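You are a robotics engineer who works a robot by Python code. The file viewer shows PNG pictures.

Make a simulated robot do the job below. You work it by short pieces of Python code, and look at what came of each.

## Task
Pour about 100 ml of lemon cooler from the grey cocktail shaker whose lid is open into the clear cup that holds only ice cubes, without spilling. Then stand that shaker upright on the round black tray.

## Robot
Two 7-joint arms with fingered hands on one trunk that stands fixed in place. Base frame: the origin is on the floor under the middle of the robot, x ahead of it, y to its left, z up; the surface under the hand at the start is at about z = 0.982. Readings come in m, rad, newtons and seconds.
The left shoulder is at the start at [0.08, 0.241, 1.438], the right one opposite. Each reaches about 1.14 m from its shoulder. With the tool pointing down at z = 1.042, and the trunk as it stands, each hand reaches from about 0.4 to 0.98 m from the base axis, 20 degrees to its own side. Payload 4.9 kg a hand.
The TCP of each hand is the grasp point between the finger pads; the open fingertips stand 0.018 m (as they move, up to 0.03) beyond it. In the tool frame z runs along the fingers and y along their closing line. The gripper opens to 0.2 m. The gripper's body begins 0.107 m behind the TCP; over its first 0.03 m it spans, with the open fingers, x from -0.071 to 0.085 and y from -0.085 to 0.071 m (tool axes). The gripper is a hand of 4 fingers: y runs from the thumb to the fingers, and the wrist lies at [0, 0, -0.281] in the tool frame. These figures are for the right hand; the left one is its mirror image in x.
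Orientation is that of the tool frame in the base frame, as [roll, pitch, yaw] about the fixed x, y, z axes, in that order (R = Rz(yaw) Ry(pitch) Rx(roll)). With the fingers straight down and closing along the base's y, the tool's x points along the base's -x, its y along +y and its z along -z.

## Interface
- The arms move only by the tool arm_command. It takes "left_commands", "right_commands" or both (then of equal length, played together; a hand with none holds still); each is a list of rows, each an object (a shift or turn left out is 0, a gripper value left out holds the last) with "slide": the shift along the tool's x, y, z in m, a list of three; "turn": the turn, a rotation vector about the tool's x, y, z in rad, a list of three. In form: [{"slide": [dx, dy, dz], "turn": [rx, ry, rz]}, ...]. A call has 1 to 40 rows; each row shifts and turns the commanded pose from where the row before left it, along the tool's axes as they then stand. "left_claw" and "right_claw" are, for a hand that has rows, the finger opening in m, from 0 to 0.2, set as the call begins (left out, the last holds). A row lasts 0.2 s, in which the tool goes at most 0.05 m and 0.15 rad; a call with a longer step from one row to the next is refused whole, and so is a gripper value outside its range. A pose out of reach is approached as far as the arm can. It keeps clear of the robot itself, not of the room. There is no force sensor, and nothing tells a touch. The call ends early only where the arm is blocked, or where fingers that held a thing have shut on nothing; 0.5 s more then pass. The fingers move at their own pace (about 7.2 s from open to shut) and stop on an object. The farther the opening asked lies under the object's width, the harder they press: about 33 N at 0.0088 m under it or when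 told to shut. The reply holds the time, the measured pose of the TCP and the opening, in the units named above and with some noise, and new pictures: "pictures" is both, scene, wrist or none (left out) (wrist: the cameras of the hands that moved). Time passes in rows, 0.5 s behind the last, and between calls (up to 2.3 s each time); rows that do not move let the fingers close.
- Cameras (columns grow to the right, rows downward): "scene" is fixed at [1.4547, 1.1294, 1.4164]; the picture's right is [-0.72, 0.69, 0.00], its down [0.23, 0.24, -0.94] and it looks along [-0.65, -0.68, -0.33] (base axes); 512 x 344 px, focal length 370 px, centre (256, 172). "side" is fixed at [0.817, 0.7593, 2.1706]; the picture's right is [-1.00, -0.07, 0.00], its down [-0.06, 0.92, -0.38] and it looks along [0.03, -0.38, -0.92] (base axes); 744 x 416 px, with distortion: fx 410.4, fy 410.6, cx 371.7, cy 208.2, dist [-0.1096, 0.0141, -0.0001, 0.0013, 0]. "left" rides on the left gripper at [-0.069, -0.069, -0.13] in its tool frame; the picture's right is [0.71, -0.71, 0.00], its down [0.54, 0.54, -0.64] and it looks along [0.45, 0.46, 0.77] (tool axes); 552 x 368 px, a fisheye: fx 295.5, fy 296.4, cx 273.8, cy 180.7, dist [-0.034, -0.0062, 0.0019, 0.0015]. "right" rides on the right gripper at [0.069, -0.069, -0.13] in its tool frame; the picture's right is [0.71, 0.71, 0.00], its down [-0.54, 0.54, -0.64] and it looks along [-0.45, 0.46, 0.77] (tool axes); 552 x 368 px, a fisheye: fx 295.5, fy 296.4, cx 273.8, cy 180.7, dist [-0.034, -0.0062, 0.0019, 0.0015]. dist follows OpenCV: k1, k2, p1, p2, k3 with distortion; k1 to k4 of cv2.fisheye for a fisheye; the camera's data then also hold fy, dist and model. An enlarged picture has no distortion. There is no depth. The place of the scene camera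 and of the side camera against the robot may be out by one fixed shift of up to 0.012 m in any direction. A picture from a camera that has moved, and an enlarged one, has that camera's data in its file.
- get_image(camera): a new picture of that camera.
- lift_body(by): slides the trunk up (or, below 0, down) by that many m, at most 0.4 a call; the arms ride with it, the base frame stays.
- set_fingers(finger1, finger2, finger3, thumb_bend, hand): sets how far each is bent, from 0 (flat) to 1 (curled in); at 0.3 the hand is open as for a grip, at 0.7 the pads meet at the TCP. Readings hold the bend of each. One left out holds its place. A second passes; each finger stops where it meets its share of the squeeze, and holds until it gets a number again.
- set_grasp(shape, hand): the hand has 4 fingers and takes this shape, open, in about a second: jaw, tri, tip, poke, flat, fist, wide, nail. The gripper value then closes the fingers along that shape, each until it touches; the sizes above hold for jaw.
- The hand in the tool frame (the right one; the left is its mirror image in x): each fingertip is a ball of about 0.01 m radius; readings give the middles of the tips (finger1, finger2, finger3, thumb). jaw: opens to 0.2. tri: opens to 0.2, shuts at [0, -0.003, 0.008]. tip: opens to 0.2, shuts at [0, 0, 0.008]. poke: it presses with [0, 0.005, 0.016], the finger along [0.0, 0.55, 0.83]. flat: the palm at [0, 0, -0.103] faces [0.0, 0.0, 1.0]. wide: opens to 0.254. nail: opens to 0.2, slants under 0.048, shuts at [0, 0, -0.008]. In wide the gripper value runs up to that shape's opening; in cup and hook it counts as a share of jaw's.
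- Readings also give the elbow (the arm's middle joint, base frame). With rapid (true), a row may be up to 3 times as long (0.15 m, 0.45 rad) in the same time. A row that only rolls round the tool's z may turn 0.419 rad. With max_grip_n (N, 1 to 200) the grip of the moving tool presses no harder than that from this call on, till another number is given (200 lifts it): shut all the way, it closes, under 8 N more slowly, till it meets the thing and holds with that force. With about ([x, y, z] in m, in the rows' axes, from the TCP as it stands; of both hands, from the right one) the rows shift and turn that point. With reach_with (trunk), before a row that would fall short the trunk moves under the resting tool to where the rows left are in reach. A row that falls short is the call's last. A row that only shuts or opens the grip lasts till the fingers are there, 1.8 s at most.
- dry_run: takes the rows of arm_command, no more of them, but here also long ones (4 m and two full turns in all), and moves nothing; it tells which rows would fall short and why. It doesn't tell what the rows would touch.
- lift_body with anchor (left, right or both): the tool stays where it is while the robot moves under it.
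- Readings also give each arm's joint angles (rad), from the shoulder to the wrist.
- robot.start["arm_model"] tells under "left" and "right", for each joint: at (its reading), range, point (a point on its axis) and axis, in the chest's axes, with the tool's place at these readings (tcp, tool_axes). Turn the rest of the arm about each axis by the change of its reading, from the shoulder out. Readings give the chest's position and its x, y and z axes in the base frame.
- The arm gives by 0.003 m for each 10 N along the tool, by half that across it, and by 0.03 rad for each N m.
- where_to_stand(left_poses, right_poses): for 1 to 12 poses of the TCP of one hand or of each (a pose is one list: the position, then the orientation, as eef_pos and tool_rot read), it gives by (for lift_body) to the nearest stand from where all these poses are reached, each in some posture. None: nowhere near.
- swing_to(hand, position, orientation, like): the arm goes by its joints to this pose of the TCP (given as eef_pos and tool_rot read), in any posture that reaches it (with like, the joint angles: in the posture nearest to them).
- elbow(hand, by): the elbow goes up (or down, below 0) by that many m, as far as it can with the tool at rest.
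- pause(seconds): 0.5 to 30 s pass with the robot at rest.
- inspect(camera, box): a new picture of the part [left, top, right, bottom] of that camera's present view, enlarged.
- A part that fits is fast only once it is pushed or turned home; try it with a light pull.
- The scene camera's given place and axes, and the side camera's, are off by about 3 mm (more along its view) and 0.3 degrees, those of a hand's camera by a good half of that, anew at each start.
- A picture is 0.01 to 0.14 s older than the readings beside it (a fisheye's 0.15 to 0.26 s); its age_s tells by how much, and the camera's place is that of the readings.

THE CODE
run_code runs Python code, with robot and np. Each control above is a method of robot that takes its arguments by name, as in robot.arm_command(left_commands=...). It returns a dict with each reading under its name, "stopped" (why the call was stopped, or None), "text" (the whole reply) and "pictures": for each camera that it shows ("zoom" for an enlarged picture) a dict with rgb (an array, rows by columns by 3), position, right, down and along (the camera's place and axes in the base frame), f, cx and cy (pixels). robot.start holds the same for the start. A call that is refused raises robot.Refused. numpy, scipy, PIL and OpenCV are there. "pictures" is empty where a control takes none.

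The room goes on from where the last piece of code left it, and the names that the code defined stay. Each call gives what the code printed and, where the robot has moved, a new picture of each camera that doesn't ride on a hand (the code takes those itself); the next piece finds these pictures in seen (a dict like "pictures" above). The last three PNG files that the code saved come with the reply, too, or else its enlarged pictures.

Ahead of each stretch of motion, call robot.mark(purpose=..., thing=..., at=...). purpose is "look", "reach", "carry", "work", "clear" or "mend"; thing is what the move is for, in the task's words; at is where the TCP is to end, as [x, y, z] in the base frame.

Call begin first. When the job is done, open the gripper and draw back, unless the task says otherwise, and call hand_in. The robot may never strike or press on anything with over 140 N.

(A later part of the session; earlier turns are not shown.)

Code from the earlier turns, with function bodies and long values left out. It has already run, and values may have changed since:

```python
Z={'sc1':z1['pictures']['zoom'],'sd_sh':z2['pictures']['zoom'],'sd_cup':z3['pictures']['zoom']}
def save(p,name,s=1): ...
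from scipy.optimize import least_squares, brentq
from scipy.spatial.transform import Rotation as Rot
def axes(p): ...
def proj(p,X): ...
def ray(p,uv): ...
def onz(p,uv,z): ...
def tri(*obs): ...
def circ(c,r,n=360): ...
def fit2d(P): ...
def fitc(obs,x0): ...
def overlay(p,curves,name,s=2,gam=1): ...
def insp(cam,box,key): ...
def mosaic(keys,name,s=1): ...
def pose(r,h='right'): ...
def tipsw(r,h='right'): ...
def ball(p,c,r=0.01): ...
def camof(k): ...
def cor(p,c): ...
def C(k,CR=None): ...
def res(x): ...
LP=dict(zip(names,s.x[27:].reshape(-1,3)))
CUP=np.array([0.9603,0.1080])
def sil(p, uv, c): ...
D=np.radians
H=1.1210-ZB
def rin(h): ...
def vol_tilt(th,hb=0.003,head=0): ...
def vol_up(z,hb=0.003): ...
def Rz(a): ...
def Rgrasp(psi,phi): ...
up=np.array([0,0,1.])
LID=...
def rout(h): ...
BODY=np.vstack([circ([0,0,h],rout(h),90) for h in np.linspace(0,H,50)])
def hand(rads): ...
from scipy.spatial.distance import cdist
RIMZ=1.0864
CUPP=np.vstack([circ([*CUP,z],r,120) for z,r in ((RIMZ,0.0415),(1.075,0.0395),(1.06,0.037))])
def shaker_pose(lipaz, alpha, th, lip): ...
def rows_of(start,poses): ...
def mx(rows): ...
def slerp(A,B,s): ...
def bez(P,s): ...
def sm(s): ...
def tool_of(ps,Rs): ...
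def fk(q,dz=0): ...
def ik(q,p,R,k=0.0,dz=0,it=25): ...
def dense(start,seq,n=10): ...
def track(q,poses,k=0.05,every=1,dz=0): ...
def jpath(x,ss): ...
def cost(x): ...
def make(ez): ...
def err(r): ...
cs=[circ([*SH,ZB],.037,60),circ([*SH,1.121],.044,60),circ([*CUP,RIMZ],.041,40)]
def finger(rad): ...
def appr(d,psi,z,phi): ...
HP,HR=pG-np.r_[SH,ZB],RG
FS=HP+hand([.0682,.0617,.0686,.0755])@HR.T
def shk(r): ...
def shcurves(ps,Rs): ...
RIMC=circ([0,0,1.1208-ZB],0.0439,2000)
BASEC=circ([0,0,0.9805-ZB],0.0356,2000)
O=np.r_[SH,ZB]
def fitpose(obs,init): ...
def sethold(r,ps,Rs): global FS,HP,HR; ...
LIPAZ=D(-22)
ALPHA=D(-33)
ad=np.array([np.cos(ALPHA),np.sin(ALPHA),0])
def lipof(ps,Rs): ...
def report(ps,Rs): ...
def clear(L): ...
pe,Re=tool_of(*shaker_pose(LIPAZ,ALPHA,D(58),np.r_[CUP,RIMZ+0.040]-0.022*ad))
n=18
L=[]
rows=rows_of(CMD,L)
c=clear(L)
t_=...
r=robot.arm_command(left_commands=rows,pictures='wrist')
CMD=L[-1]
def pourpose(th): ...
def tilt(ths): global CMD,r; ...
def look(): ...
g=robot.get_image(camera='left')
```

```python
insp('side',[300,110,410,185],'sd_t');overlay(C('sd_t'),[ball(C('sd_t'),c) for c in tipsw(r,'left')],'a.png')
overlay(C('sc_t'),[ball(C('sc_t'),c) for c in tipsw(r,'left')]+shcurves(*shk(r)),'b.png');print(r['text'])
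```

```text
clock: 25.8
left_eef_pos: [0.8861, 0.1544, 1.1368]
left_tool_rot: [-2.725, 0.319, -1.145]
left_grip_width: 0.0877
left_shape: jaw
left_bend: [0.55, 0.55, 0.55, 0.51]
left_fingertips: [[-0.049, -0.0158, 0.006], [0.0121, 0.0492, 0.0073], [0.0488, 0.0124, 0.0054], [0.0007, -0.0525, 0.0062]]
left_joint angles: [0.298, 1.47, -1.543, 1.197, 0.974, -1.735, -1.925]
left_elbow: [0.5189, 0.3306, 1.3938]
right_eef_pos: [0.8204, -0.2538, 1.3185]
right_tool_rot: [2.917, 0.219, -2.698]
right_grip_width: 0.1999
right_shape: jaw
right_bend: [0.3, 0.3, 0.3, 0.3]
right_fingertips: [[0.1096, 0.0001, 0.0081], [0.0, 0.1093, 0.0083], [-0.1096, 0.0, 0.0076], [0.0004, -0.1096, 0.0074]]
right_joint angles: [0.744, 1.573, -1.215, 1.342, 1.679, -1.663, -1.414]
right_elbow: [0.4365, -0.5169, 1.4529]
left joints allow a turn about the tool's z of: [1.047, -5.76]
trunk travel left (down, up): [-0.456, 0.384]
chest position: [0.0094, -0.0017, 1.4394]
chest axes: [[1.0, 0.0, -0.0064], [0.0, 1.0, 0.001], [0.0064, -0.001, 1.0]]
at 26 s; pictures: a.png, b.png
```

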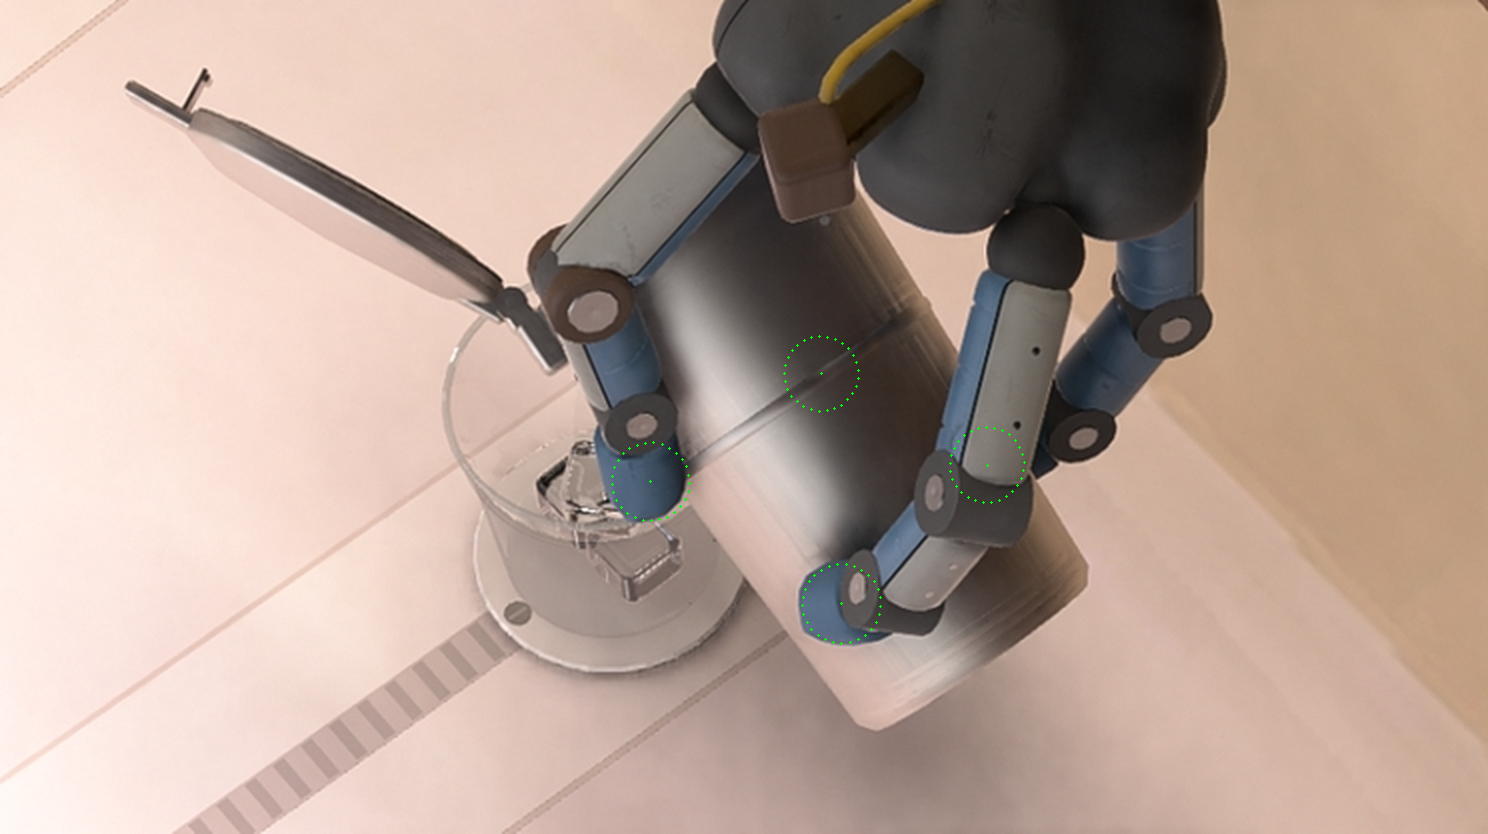

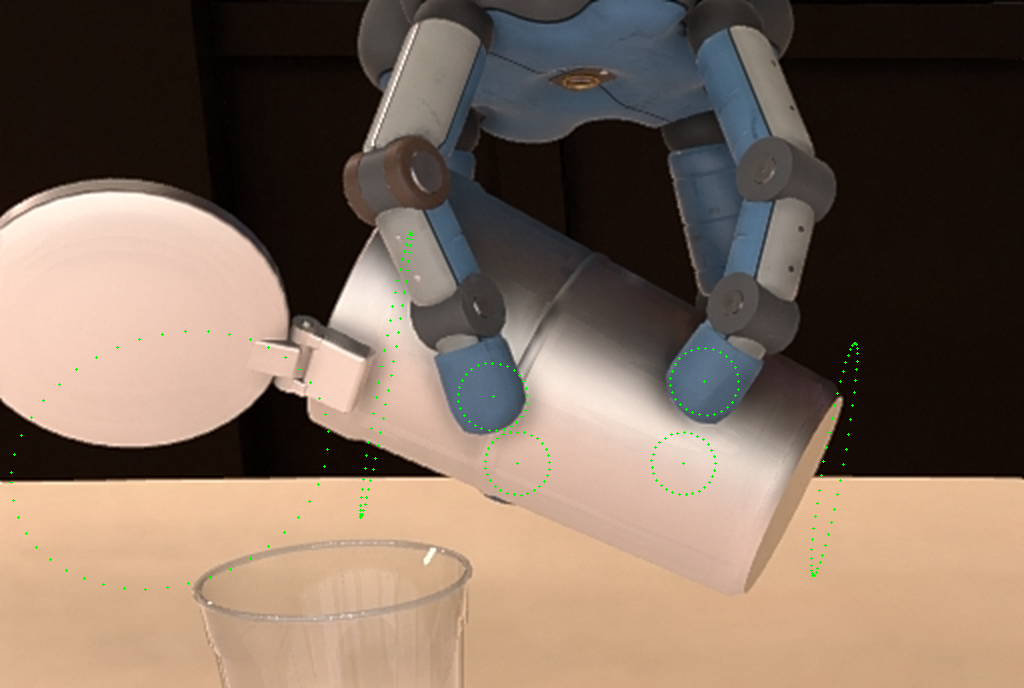

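```python
obs=[('r_t',RIMC,[(300,306),(250,332),(219,430),(240,550),(300,638),(350,666)]),('r_t','sil',[(570,265),(620,256),(760,506)]),('r_t',LP['pinL']-O,[(193,473)]),('r_t',LP['pinR']-O,[(215,570)]),
('sc_t','sil',[(400,454),(600,540),(710,586),(530,218),(660,292),(810,374)]),('sc_t',circ([0,0,0.0005],0.0345,1000),[(842,400),(745,590),(808,510),(785,475)]),
('sd_t','sil',[(720,540),(780,618),(840,698),(890,250),(945,342),(1065,525)]),('sd_t',BASEC,[(940,706),(1000,672),(1060,620)])]
a,b=shk(r);b0=Rz(D(-12))@Rot.from_rotvec(-D(14)*np.cross(up,ad)).as_matrix()@b;c_=np.array([0,0,H/2])
ps,Rs=fitpose(obs,(a+b@c_-b0@c_+[0.005,-0.005,0.01],b0));report(ps,Rs);print(lipof(ps,Rs)-np.r_[CUP,RIMZ])
HOLD1=(HP.copy(),HR.copy());sethold(r,ps,Rs)
g=Rs.T@-up;print('lip az in shaker',np.degrees(np.arctan2(g[1],g[0])),'tool z in shaker',HR[:,2],'axis in tool',HR[2])
overlay(C('sc_t'),shcurves(ps,Rs),'a.png');overlay(C('l_t'),shcurves(ps,Rs),'b.png')
```

```text
fit [-0.0006 -0.0045 -0.0029  0.0523 -0.0171  0.0078] 1.39838012094909
tilt 63.33 az -45.7 lip along -0.0008 side -0.0215 up 0.0470 keeps 243
[-0.0124 -0.0176  0.047 ]
tips in shaker: r [0.0446 0.0454 0.0455 0.0462] az [109.0535 -86.7653 -54.8146  68.2292] h [0.0346 0.0378 0.0834 0.0876]
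lip az in shaker -24.82404118569233 tool z in shaker [ 0.8513  0.133  -0.5075] axis in tool [ 0.657  -0.5575 -0.5075]
at 26 s; pictures: a.png, b.png
```

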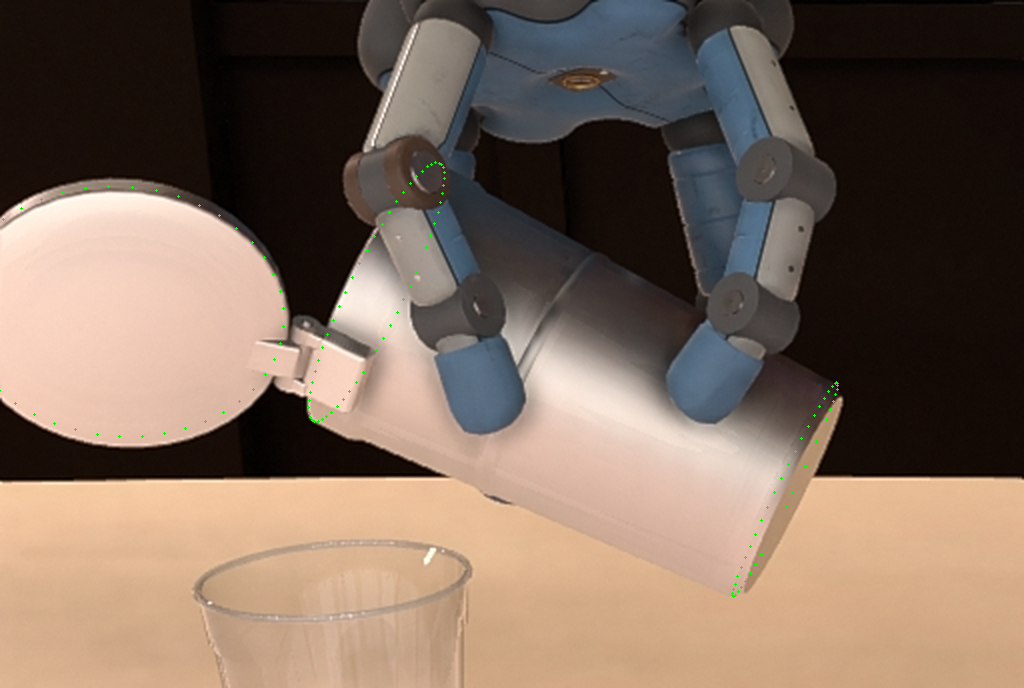

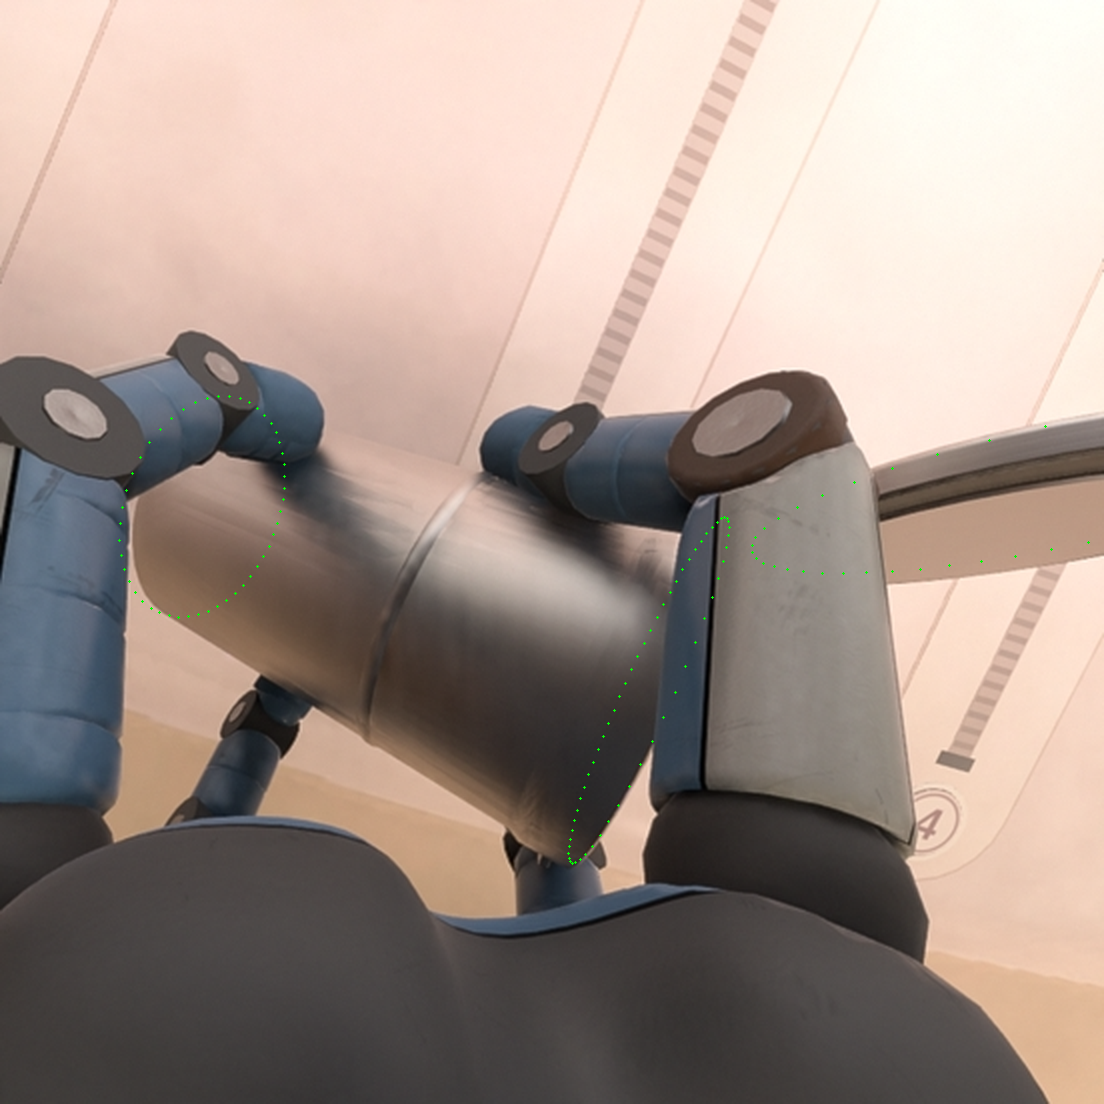

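```python
q=np.array(r['left_joint angles']);CMD=pose(r,'left');GR=pose(r)[0]+hand([.11]*4)@pose(r)[1].T
for al in (-45,-55,-65):
  for la in (-25,):
    ad_=np.array([np.cos(D(al)),np.sin(D(al)),0]);print('alpha',al,la)
    L=[tool_of(*shaker_pose(D(la),D(al),D(t),np.r_[CUP,RIMZ+h]-0.008*ad_)) for t,h in ((65,.03),(72,.023),(81,.02),(84,.02),(87,.02))]
    track(q,dense(CMD,L,3),0.02,3);print(clear(L)[0],[round(cdist([p-.281*R[:,2],p-.13*R[:,2]],GR).min(),3) for p,R in L])
    print(robot.dry_run(left_commands=rows_of(CMD,L))['text'].split('\n')[0])
```

```text
alpha -45 -25
2 [ 0.28  1.46 -1.57  1.1   0.97 -1.71 -1.98] elbow [0.52 0.32 1.39] lim []
5 [ 0.19  1.48 -1.6   0.95  0.99 -1.76 -2.07] elbow [0.52 0.28 1.4 ] lim []
8 [ 0.04  1.49 -1.64  0.69  1.   -1.81 -2.24] elbow [0.53 0.22 1.4 ] lim []
11 [-0.03  1.49 -1.65  0.57  0.99 -1.82 -2.31] elbow [0.52 0.19 1.4 ] lim []
14 [-0.13  1.49 -1.66  0.37  0.97 -1.8  -2.42] elbow [0.52 0.14 1.4 ] lim []
[0.0037 0.003  0.006  0.0078 0.0095] [np.float64(0.217), np.float64(0.203), np.float64(0.192), np.float64(0.19), np.float64(0.188)]
every row is in reach
alpha -55 -25
2 [ 0.34  1.46 -1.58  1.17  0.96 -1.62 -2.12] elbow [0.51 0.35 1.39] lim []
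5 [ 0.26  1.49 -1.62  1.05  0.97 -1.68 -2.19] elbow [0.52 0.31 1.4 ] lim []
8 [ 0.13  1.5  -1.67  0.86  0.98 -1.75 -2.32] elbow [0.53 0.26 1.4 ] lim []
11 [ 0.09  1.51 -1.68  0.78  0.98 -1.77 -2.36] elbow [0.53 0.24 1.4 ] lim []
14 [ 0.03  1.51 -1.69  0.69  0.97 -1.78 -2.42] elbow [0.53 0.21 1.4 ] lim []
[0.0037 0.003  0.006  0.0077 0.0095] [np.float64(0.238), np.float64(0.218), np.float64(0.197), np.float64(0.191), np.float64(0.186)]
every row is in reach
alpha -65 -25
2 [ 0.39  1.47 -1.59  1.21  0.95 -1.53 -2.28] elbow [0.51 0.37 1.39] lim []
5 [ 0.32  1.49 -1.63  1.12  0.96 -1.59 -2.33] elbow [0.52 0.34 1.4 ] lim []
8 [ 0.21  1.51 -1.68  0.98  0.96 -1.67 -2.41] elbow [0.52 0.29 1.41] lim []
11 [ 0.17  1.52 -1.7   0.93  0.95 -1.69 -2.45] elbow [0.53 0.28 1.41] lim []
14 [ 0.13  1.52 -1.72  0.87  0.95 -1.71 -2.49] elbow [0.53 0.26 1.41] lim []
[0.0037 0.0029 0.006  0.0077 0.0095] [np.float64(0.262), np.float64(0.237), np.float64(0.208), np.float64(0.199), np.float64(0.19)]
every row is in reach
at 26 s; pictures: scene, side
```

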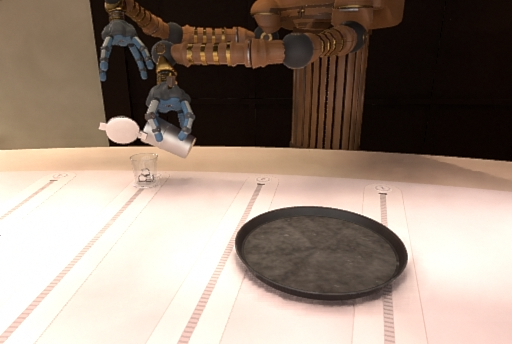

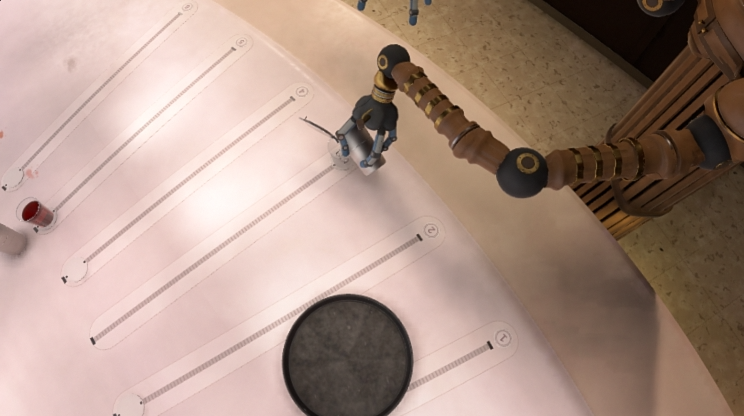

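```python
def hand2(r):
    o=[]
    for T,d in zip(np.array(r['left_fingertips']),np.array([(-1,0),(0,1),(1,0),(0,-1)])):
        f=finger(T[:2]@d);P=np.c_[np.outer(f[:,0],d),f[:,1]];o.append(P+np.outer((f[:,1]+.108)/.116,T-P[-1]))
    return np.vstack(o)
def sethold(r,ps,Rs):
    global HP,HR,FS,TIPS
    p,R=pose(r,'left');HP=Rs.T@(p-ps);HR=Rs.T@R;FS=HP+hand2(r)@HR.T;TIPS=np.array(r['left_fingertips'])
    T=(tipsw(r,'left')-ps)@Rs;print('tips in shaker: r',np.linalg.norm(T[:,:2],axis=1),'az',np.degrees(np.arctan2(T[:,1],T[:,0])),'h',T[:,2])
sethold(r,ps,Rs)
LIPAZ=D(-20);ALPHA=D(-54);ad=np.array([np.cos(ALPHA),np.sin(ALPHA),0])
def pourpose(th):
    a=np.interp(th,[50,66,90],[-0.03,-0.009,-0.009]);h=np.interp(th,[50,66,72,81,90],[0.055,0.036,0.029,0.023,0.022])
    return tool_of(*shaker_pose(LIPAZ,ALPHA,D(th),np.r_[CUP,RIMZ+h]+a*ad))
Lt=[pourpose(t) for t in (66,72,76,81,86)];print(clear(Lt));t_=robot.dry_run(left_commands=rows_of(CMD,Lt))['text'];print(t_);assert t_.startswith('every') and clear(Lt)[0].min()>0.008
pe,Re=pourpose(66);n=7;L=[(CMD[0]+(pe-CMD[0])*sm((i+1)/n),slerp(CMD[1],Re,sm((i+1)/n))) for i in range(n)]
robot.mark(purpose='mend',thing='grey cocktail shaker that turned in the grip',at=[float(v) for v in pe])
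Z['l_prev']=Z['l_t']
r=robot.arm_command(left_commands=rows_of(CMD,L),max_grip_n=17);CMD=L[-1];err(r);print(r['clock'],np.array(r['left_fingertips'])-TIPS,r['left_grip_width']);report(*shk(r))
insp('left',[115,30,515,300],'l_t');mosaic(['l_prev','l_t'],'a.png',1.6)
insp('right',[215,130,335,255],'r_t');overlay(C('r_t'),shcurves(*shk(r))+cs[2:],'b.png')
insp('scene',[105,115,215,192],'sc_t');overlay(C('sc_t'),shcurves(*shk(r))+cs[2:],'c.png',3)
```

```text
tips in shaker: r [0.0446 0.0454 0.0455 0.0462] az [109.0535 -86.7653 -54.8146  68.2292] h [0.0346 0.0378 0.0834 0.0876]
[[0.0205 0.0191 0.0191 0.0165 0.0133]
 [1.0716 1.0784 1.0852 1.0937 1.0889]]
every row is in reach
left fingertips at the last pose, as now bent (base frame): [[0.919, 0.223, 1.173], [0.861, 0.173, 1.127], [0.901, 0.145, 1.11], [0.961, 0.186, 1.148]]
err [ 0.001  -0.0019  0.0001] [ 0.0076  0.0027 -0.0026] None
28.0 [[ 0.0001 -0.0007  0.001 ]
 [-0.0003  0.      0.0005]
 [ 0.002   0.0005  0.0013]
 [ 0.0005 -0.0003  0.0006]] 0.0853
tilt 66.45 az -54.2 lip along -0.0070 side -0.0007 up 0.0354 keeps 200
['l_prev', 'l_t'] [(552, 552, 3), (552, 552, 3)]
at 28 s; pictures: scene, side, a.png, b.png, c.png
```

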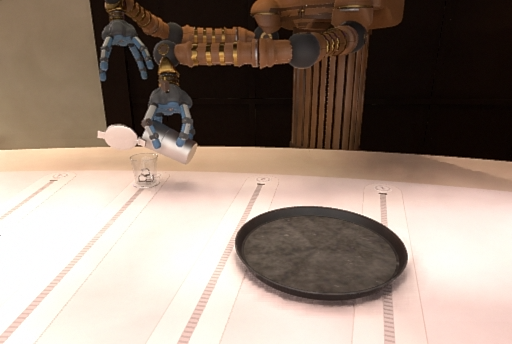

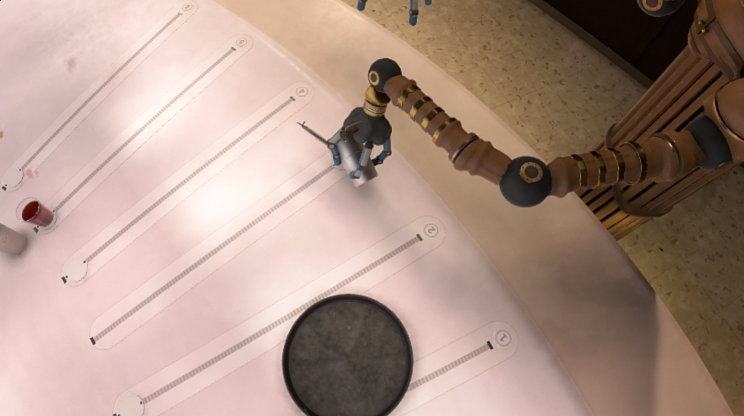

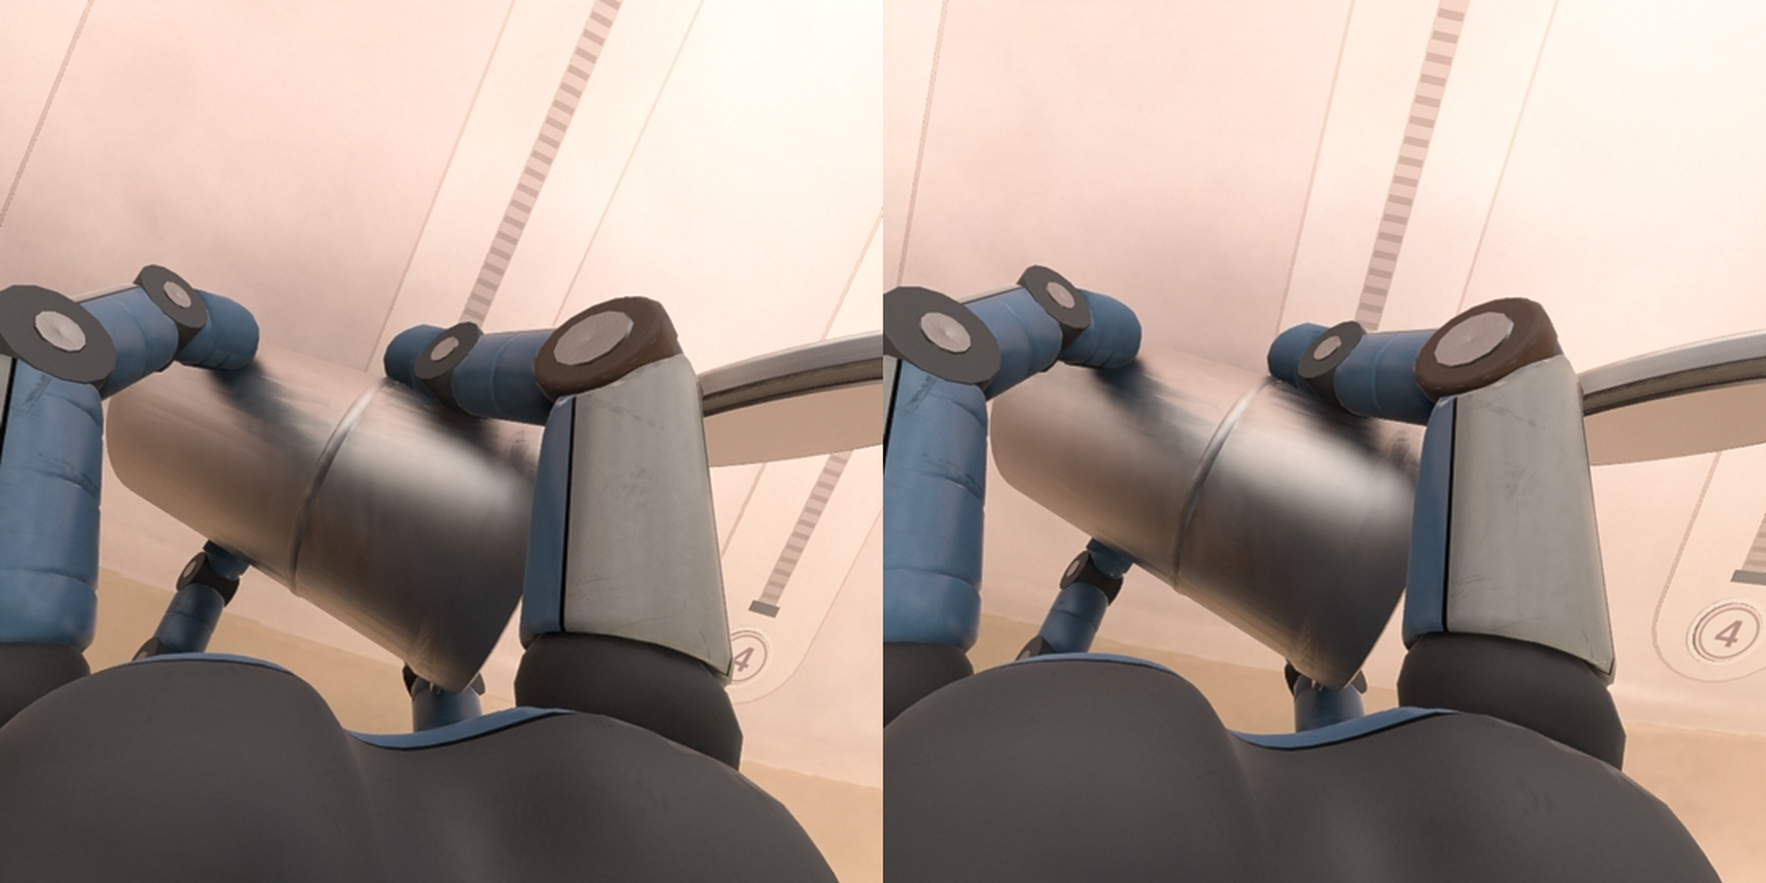

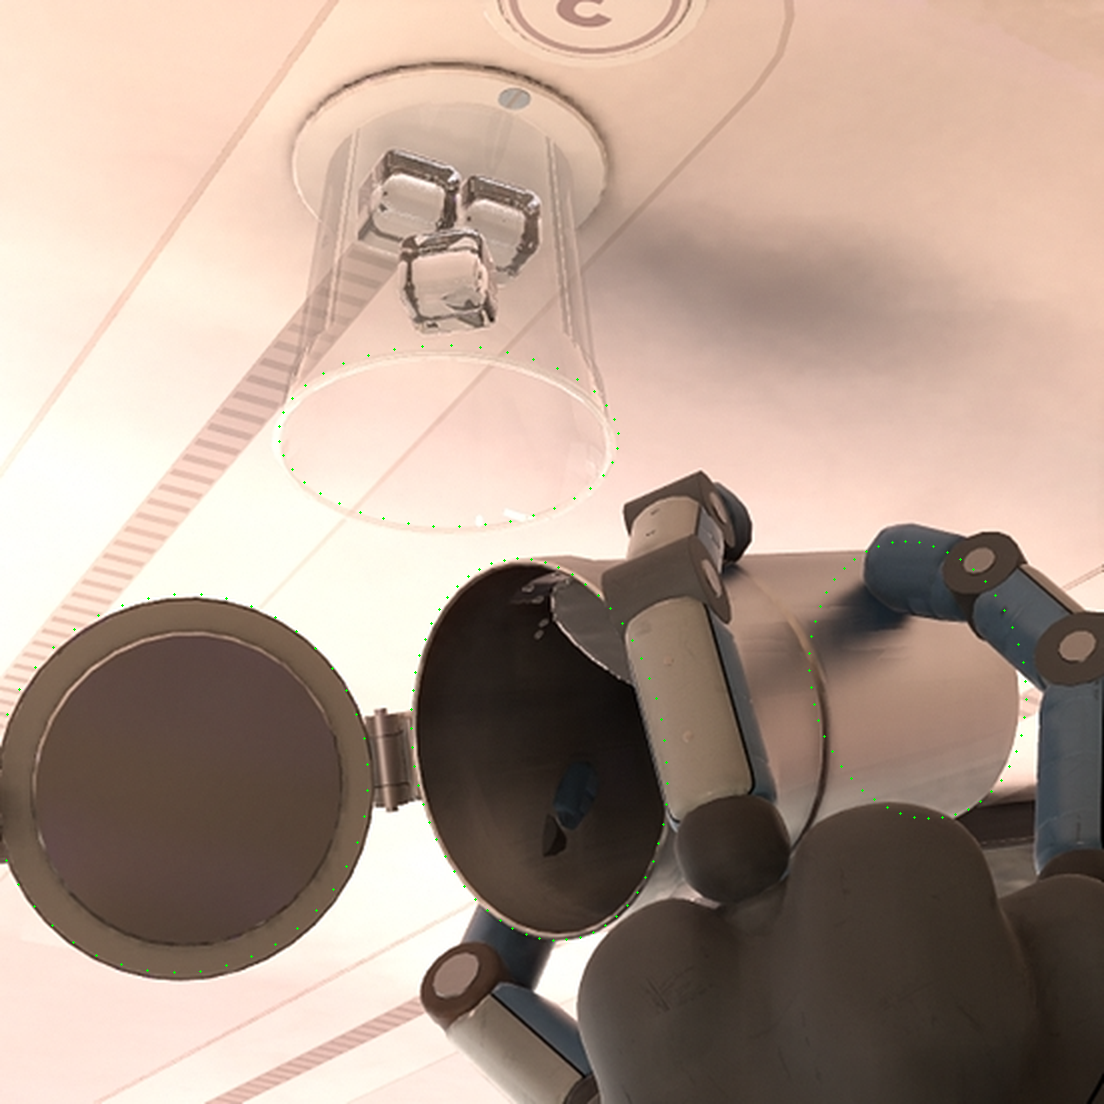

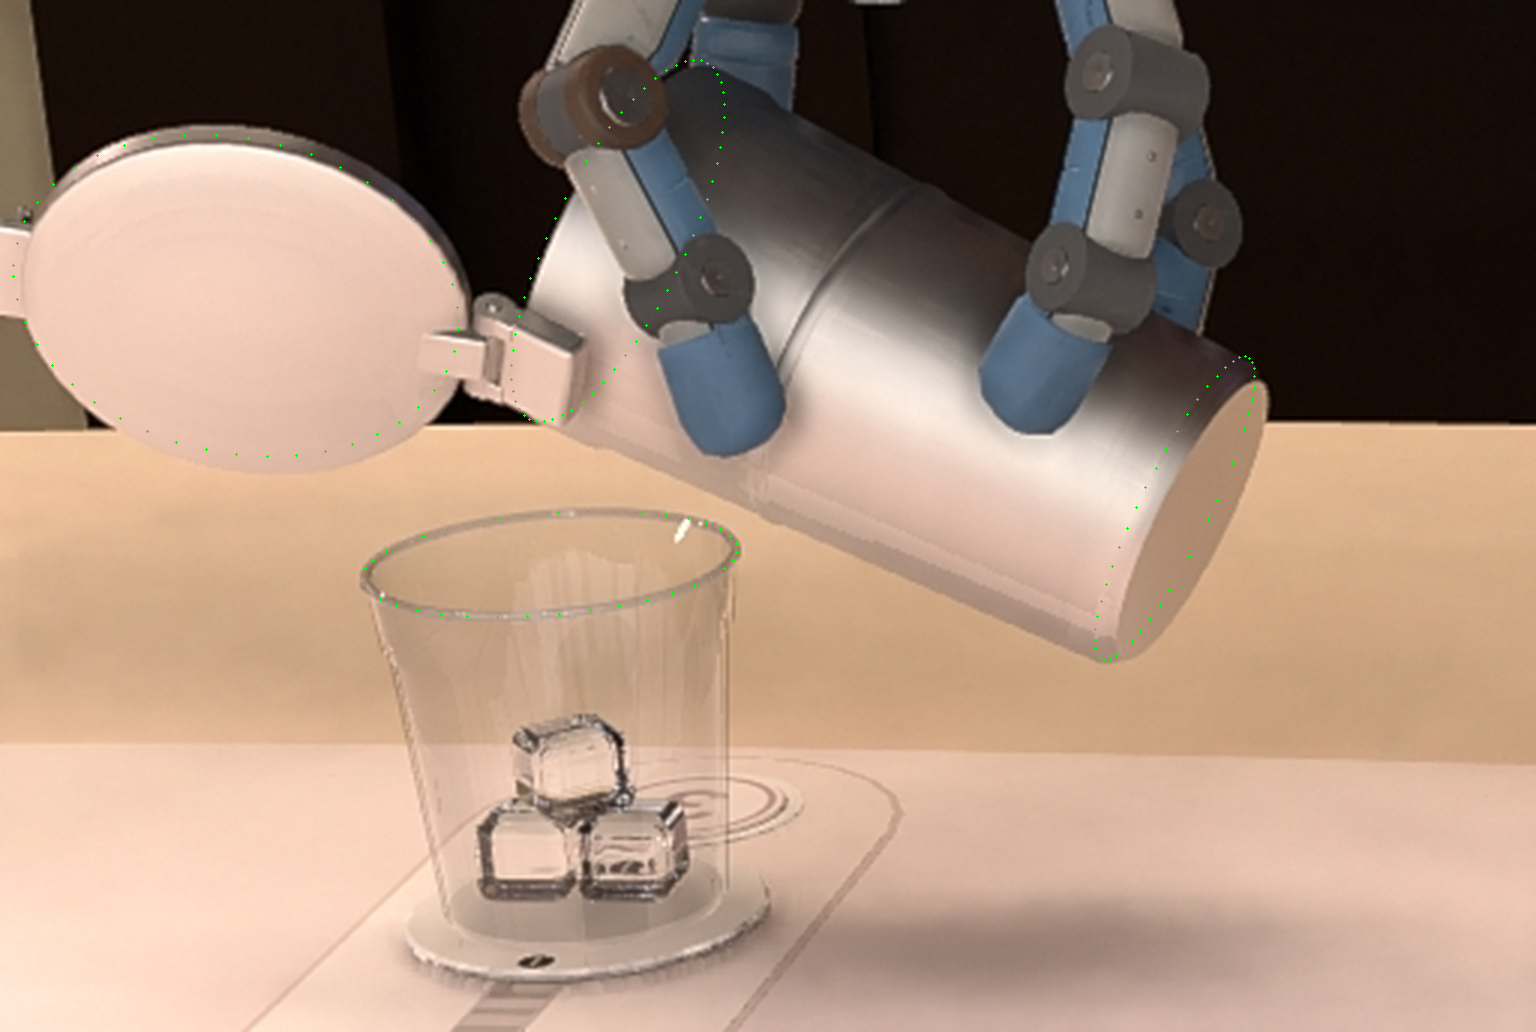

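```python
obs=[('r_t',RIMC,[(530,559),(470,583),(428,650),(413,740),(432,840),(480,910),(555,940),(620,912),(660,850)]),('r_t','sil',[(790,553),(860,551),(800,858)]),('r_t',LP['pinL']-O,[(381,709)]),('r_t',LP['pinR']-O,[(391,811)]),('r_t',BASEC,[(1018,710),(1000,770)]),
('sc_t','sil',np.array([(680,477),(900,577),(1070,650),(830,137),(1000,226),(1220,346)])*2/3),('sc_t',RIMC,np.array([(530,300),(555,230),(690,62)])*2/3)]
ps,Rs=fitpose(obs,shk(r));report(ps,Rs);sethold(r,ps,Rs)
insp('right',[255,178,305,228],'r_in');save(np.clip(Z['r_in']['rgb']*2.0,0,255).astype(np.uint8),'a.png',2)
```

```text
fit [ 0.0014  0.003  -0.0002  0.0183 -0.0184 -0.017 ] 0.7748205488090253
tilt 66.70 az -55.8 lip along -0.0087 side 0.0000 up 0.0348 keeps 197
tips in shaker: r [0.0416 0.0488 0.0496 0.0442] az [109.0677 -88.4335 -56.9236  65.7132] h [0.0352 0.0402 0.0863 0.0883]
at 28 s; pictures: a.png
```

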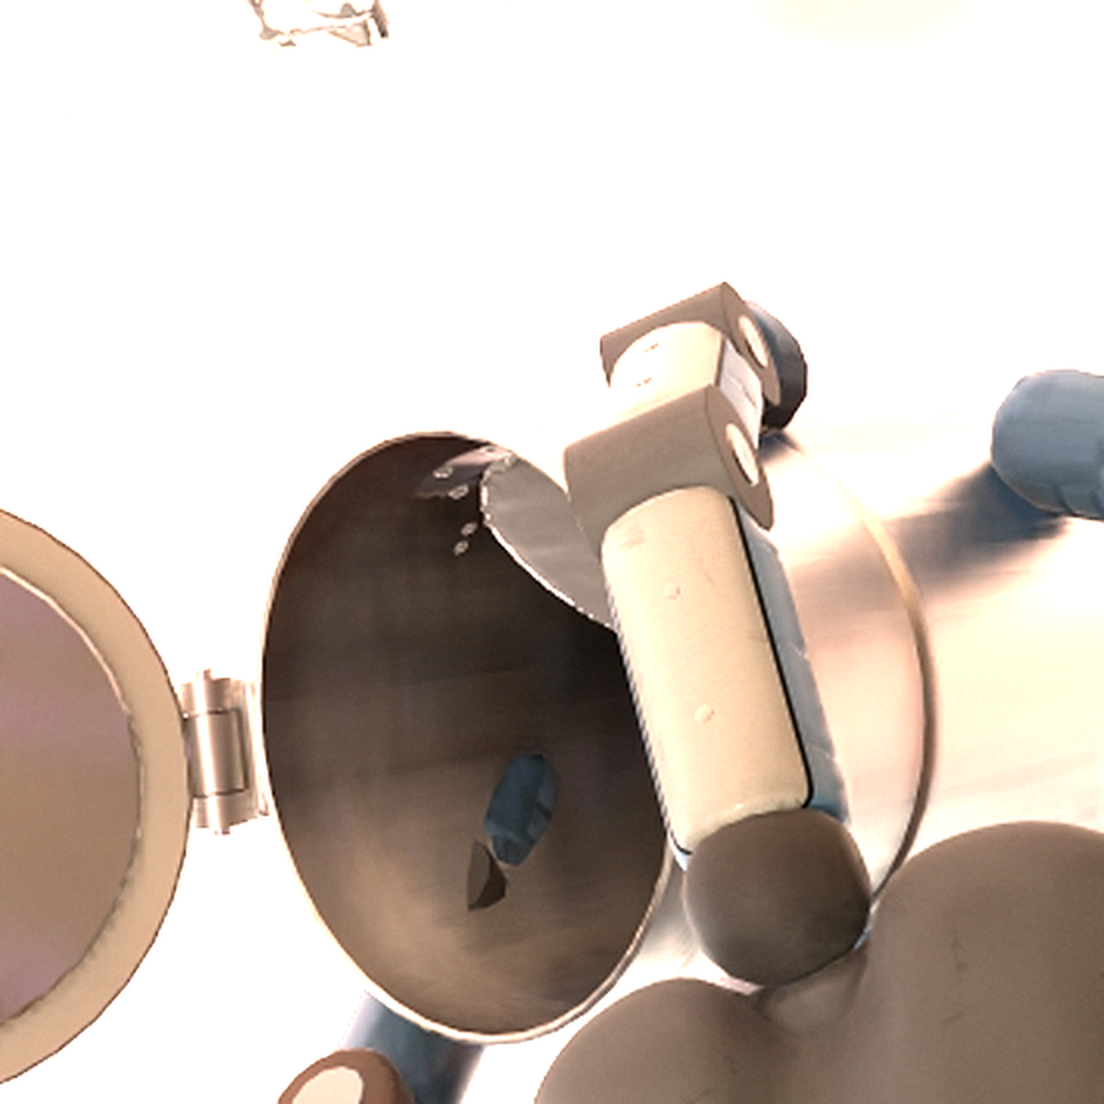

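```python
def inside_level(k,uv,ps,Rs):
    p=C(k);e=(p['position']-ps)@Rs;th=np.arccos(Rs[2,2]);zl=(ps+circ([0,0,H],rin(H),720)@Rs.T)[:,2].min();o=[]
    for d in ray(p,np.array(uv)/2):
        v=d@Rs;t0=(H-e[2])/v[2]+0.004
        t1=brentq(lambda t:np.linalg.norm((e+t*v)[:2])-rin((e+t*v)[2]),t0,t0+0.2);z=(p['position']+t1*d)[2];o.append((z-zl,vol_tilt(th,head=z-zl)))
    return np.array(o).T
print(inside_level('r_in',[(481,490),(486,525),(515,560),(560,594),(608,626)],ps,Rs))
CMD=pose(r,'left')
def tilt(ths):
    global r,CMD
    L=[pourpose(t) for t in ths];c=clear(L);assert c[0].min()>0.007,c
    r=robot.arm_command(left_commands=rows_of(CMD,L));CMD=L[-1];sl=np.abs(np.array(r['left_fingertips'])-TIPS).max();print(r['clock'],'slip',round(sl,4),r['stopped']);report(*shk(r));return sl<0.003 and not r['stopped']
robot.mark(purpose='work',thing='pour lemon cooler into the clear cup with ice cubes',at=[float(v) for v in pourpose(80.5)[0]])
ok=tilt([67.4,68.4,69.4,70.2,70.9,71.5,72]) and tilt([72.5,73,73.5,74,74.5,75,75.5,76])
def look():
    save(insp('right',[222,130,312,220],'r_t'),'a.png',2);save(insp('scene',[115,138,175,194],'sc_t'),'b.png',3)
look()
```

```text
[[ -0.0099  -0.0093  -0.009   -0.009   -0.0086]
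 [114.7319 119.0648 120.9029 121.2373 124.229 ]]
30.1 slip 0.0 None
tilt 71.84 az -53.9 lip along -0.0106 side -0.0004 up 0.0288 keeps 131
32.7 slip 0.0 None
tilt 75.70 az -54.1 lip along -0.0103 side 0.0003 up 0.0264 keeps 86
at 34 s; pictures: scene, side, a.png, b.png
```

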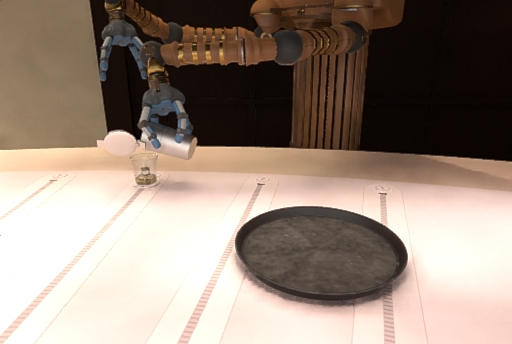

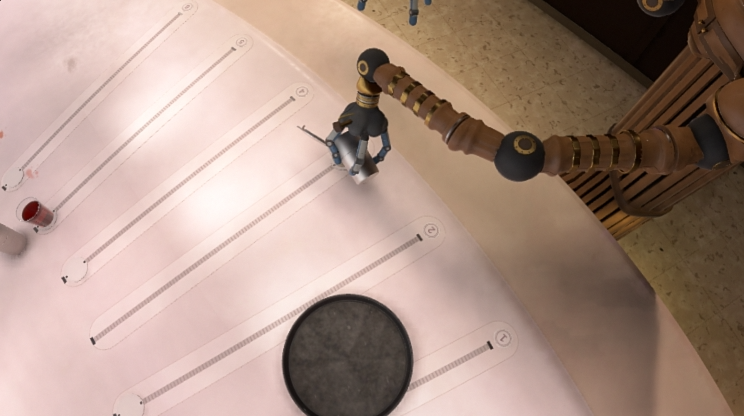

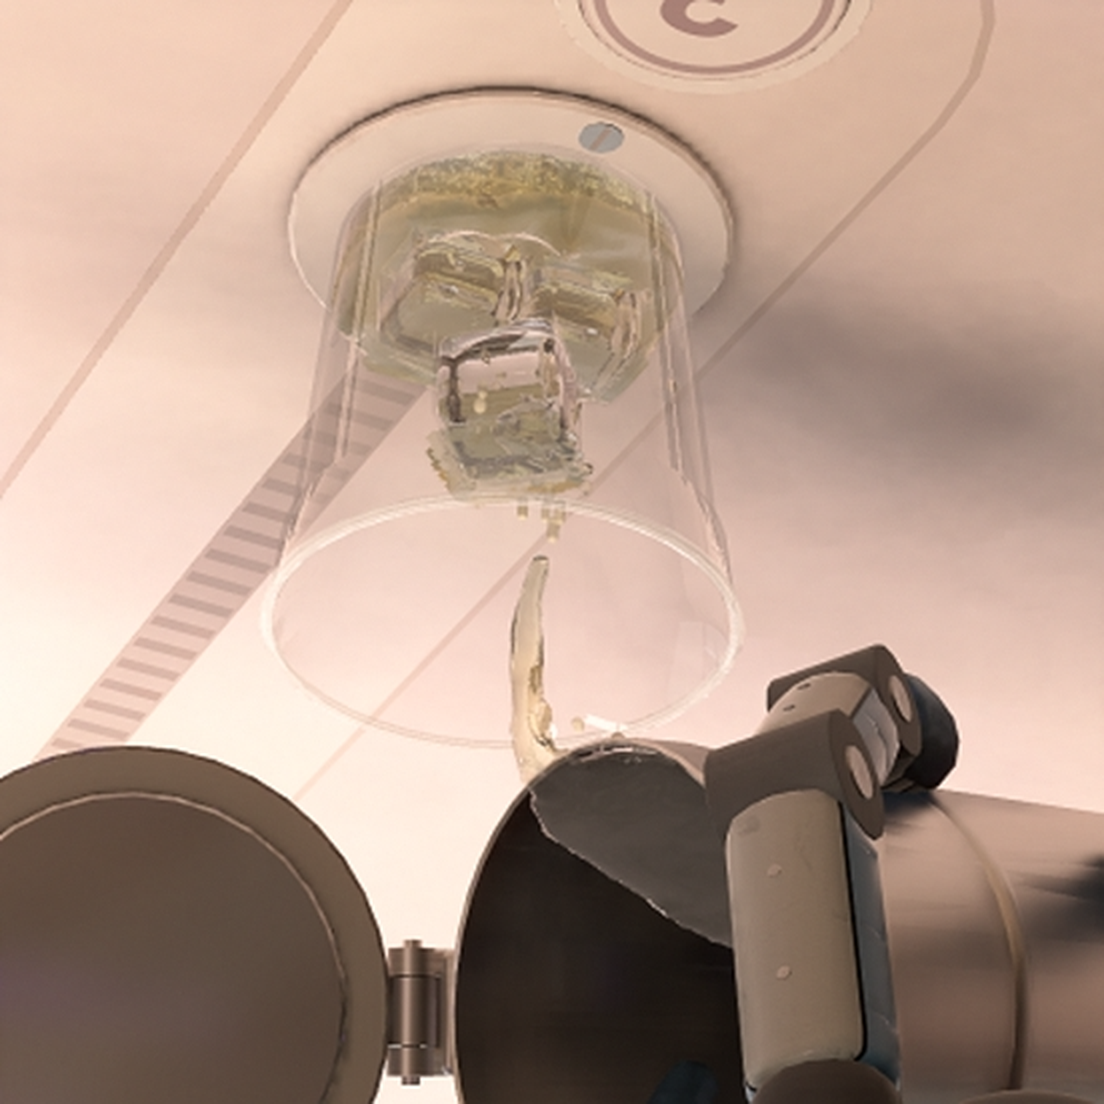

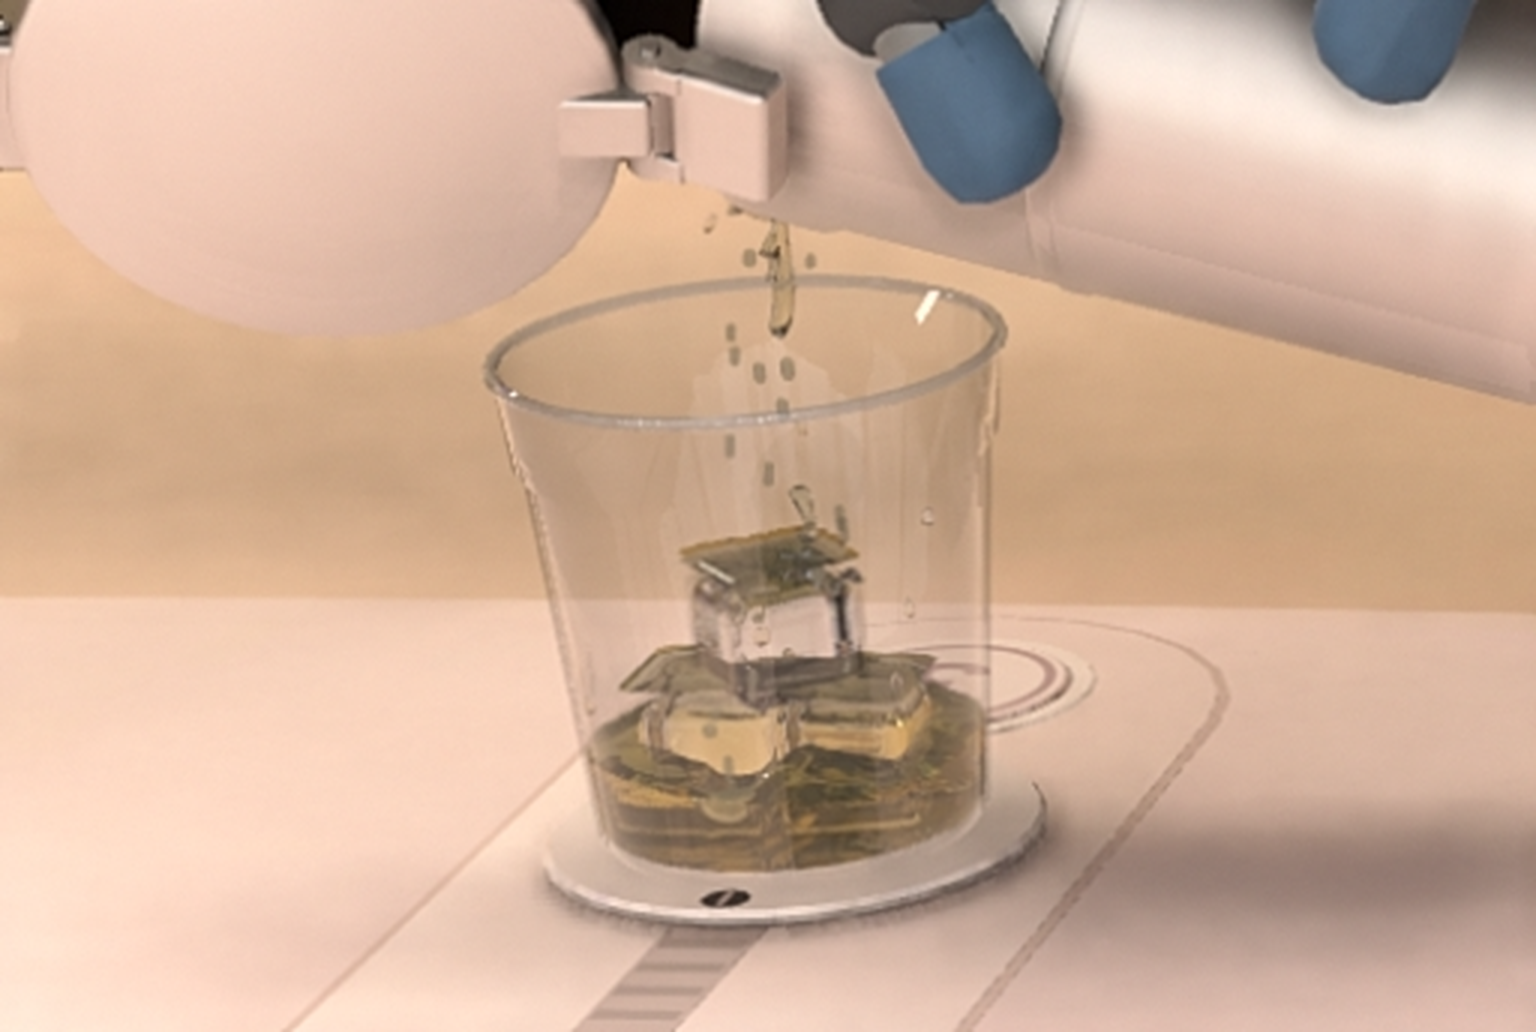

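```python
def rcup(z): return 0.0309+(z-1.004)*0.093
ICE=0.0213;ZC=1.0035
def vcup(z):
    h=np.linspace(ZC,z,200);d=z-ZC
    return (np.trapezoid(np.pi*rcup(h)**2,h)-ICE**2*(2*min(d,ICE)+np.clip(d-ICE,0,ICE)))*1e6
LV={v:brentq(lambda z:vcup(z)-v,1.004,1.08) for v in (20,40,60,80,100,120)};print(LV)
def level(name='b.png'):
    insp('scene',[115,138,175,194],'sc_t');p=C('sc_t');a0=np.arctan2(*(p['position'][:2]-CUP)[::-1]);t=a0+np.linspace(-1.6,1.6,25)
    overlay(p,[np.c_[CUP[0]+rcup(z)*np.cos(t),CUP[1]+rcup(z)*np.sin(t),0*t+z] for z in LV.values()],name,3)
level();save(insp('right',[222,130,312,230],'r_t'),'a.png',2)
```

```text
{20: 1.012728564398588, 40: 1.0213047357311622, 60: 1.0286547673556057, 80: 1.0351669733352071, 100: 1.0414224366476246, 120: 1.0472863568711939}
at 38 s; pictures: b.png, a.png
```

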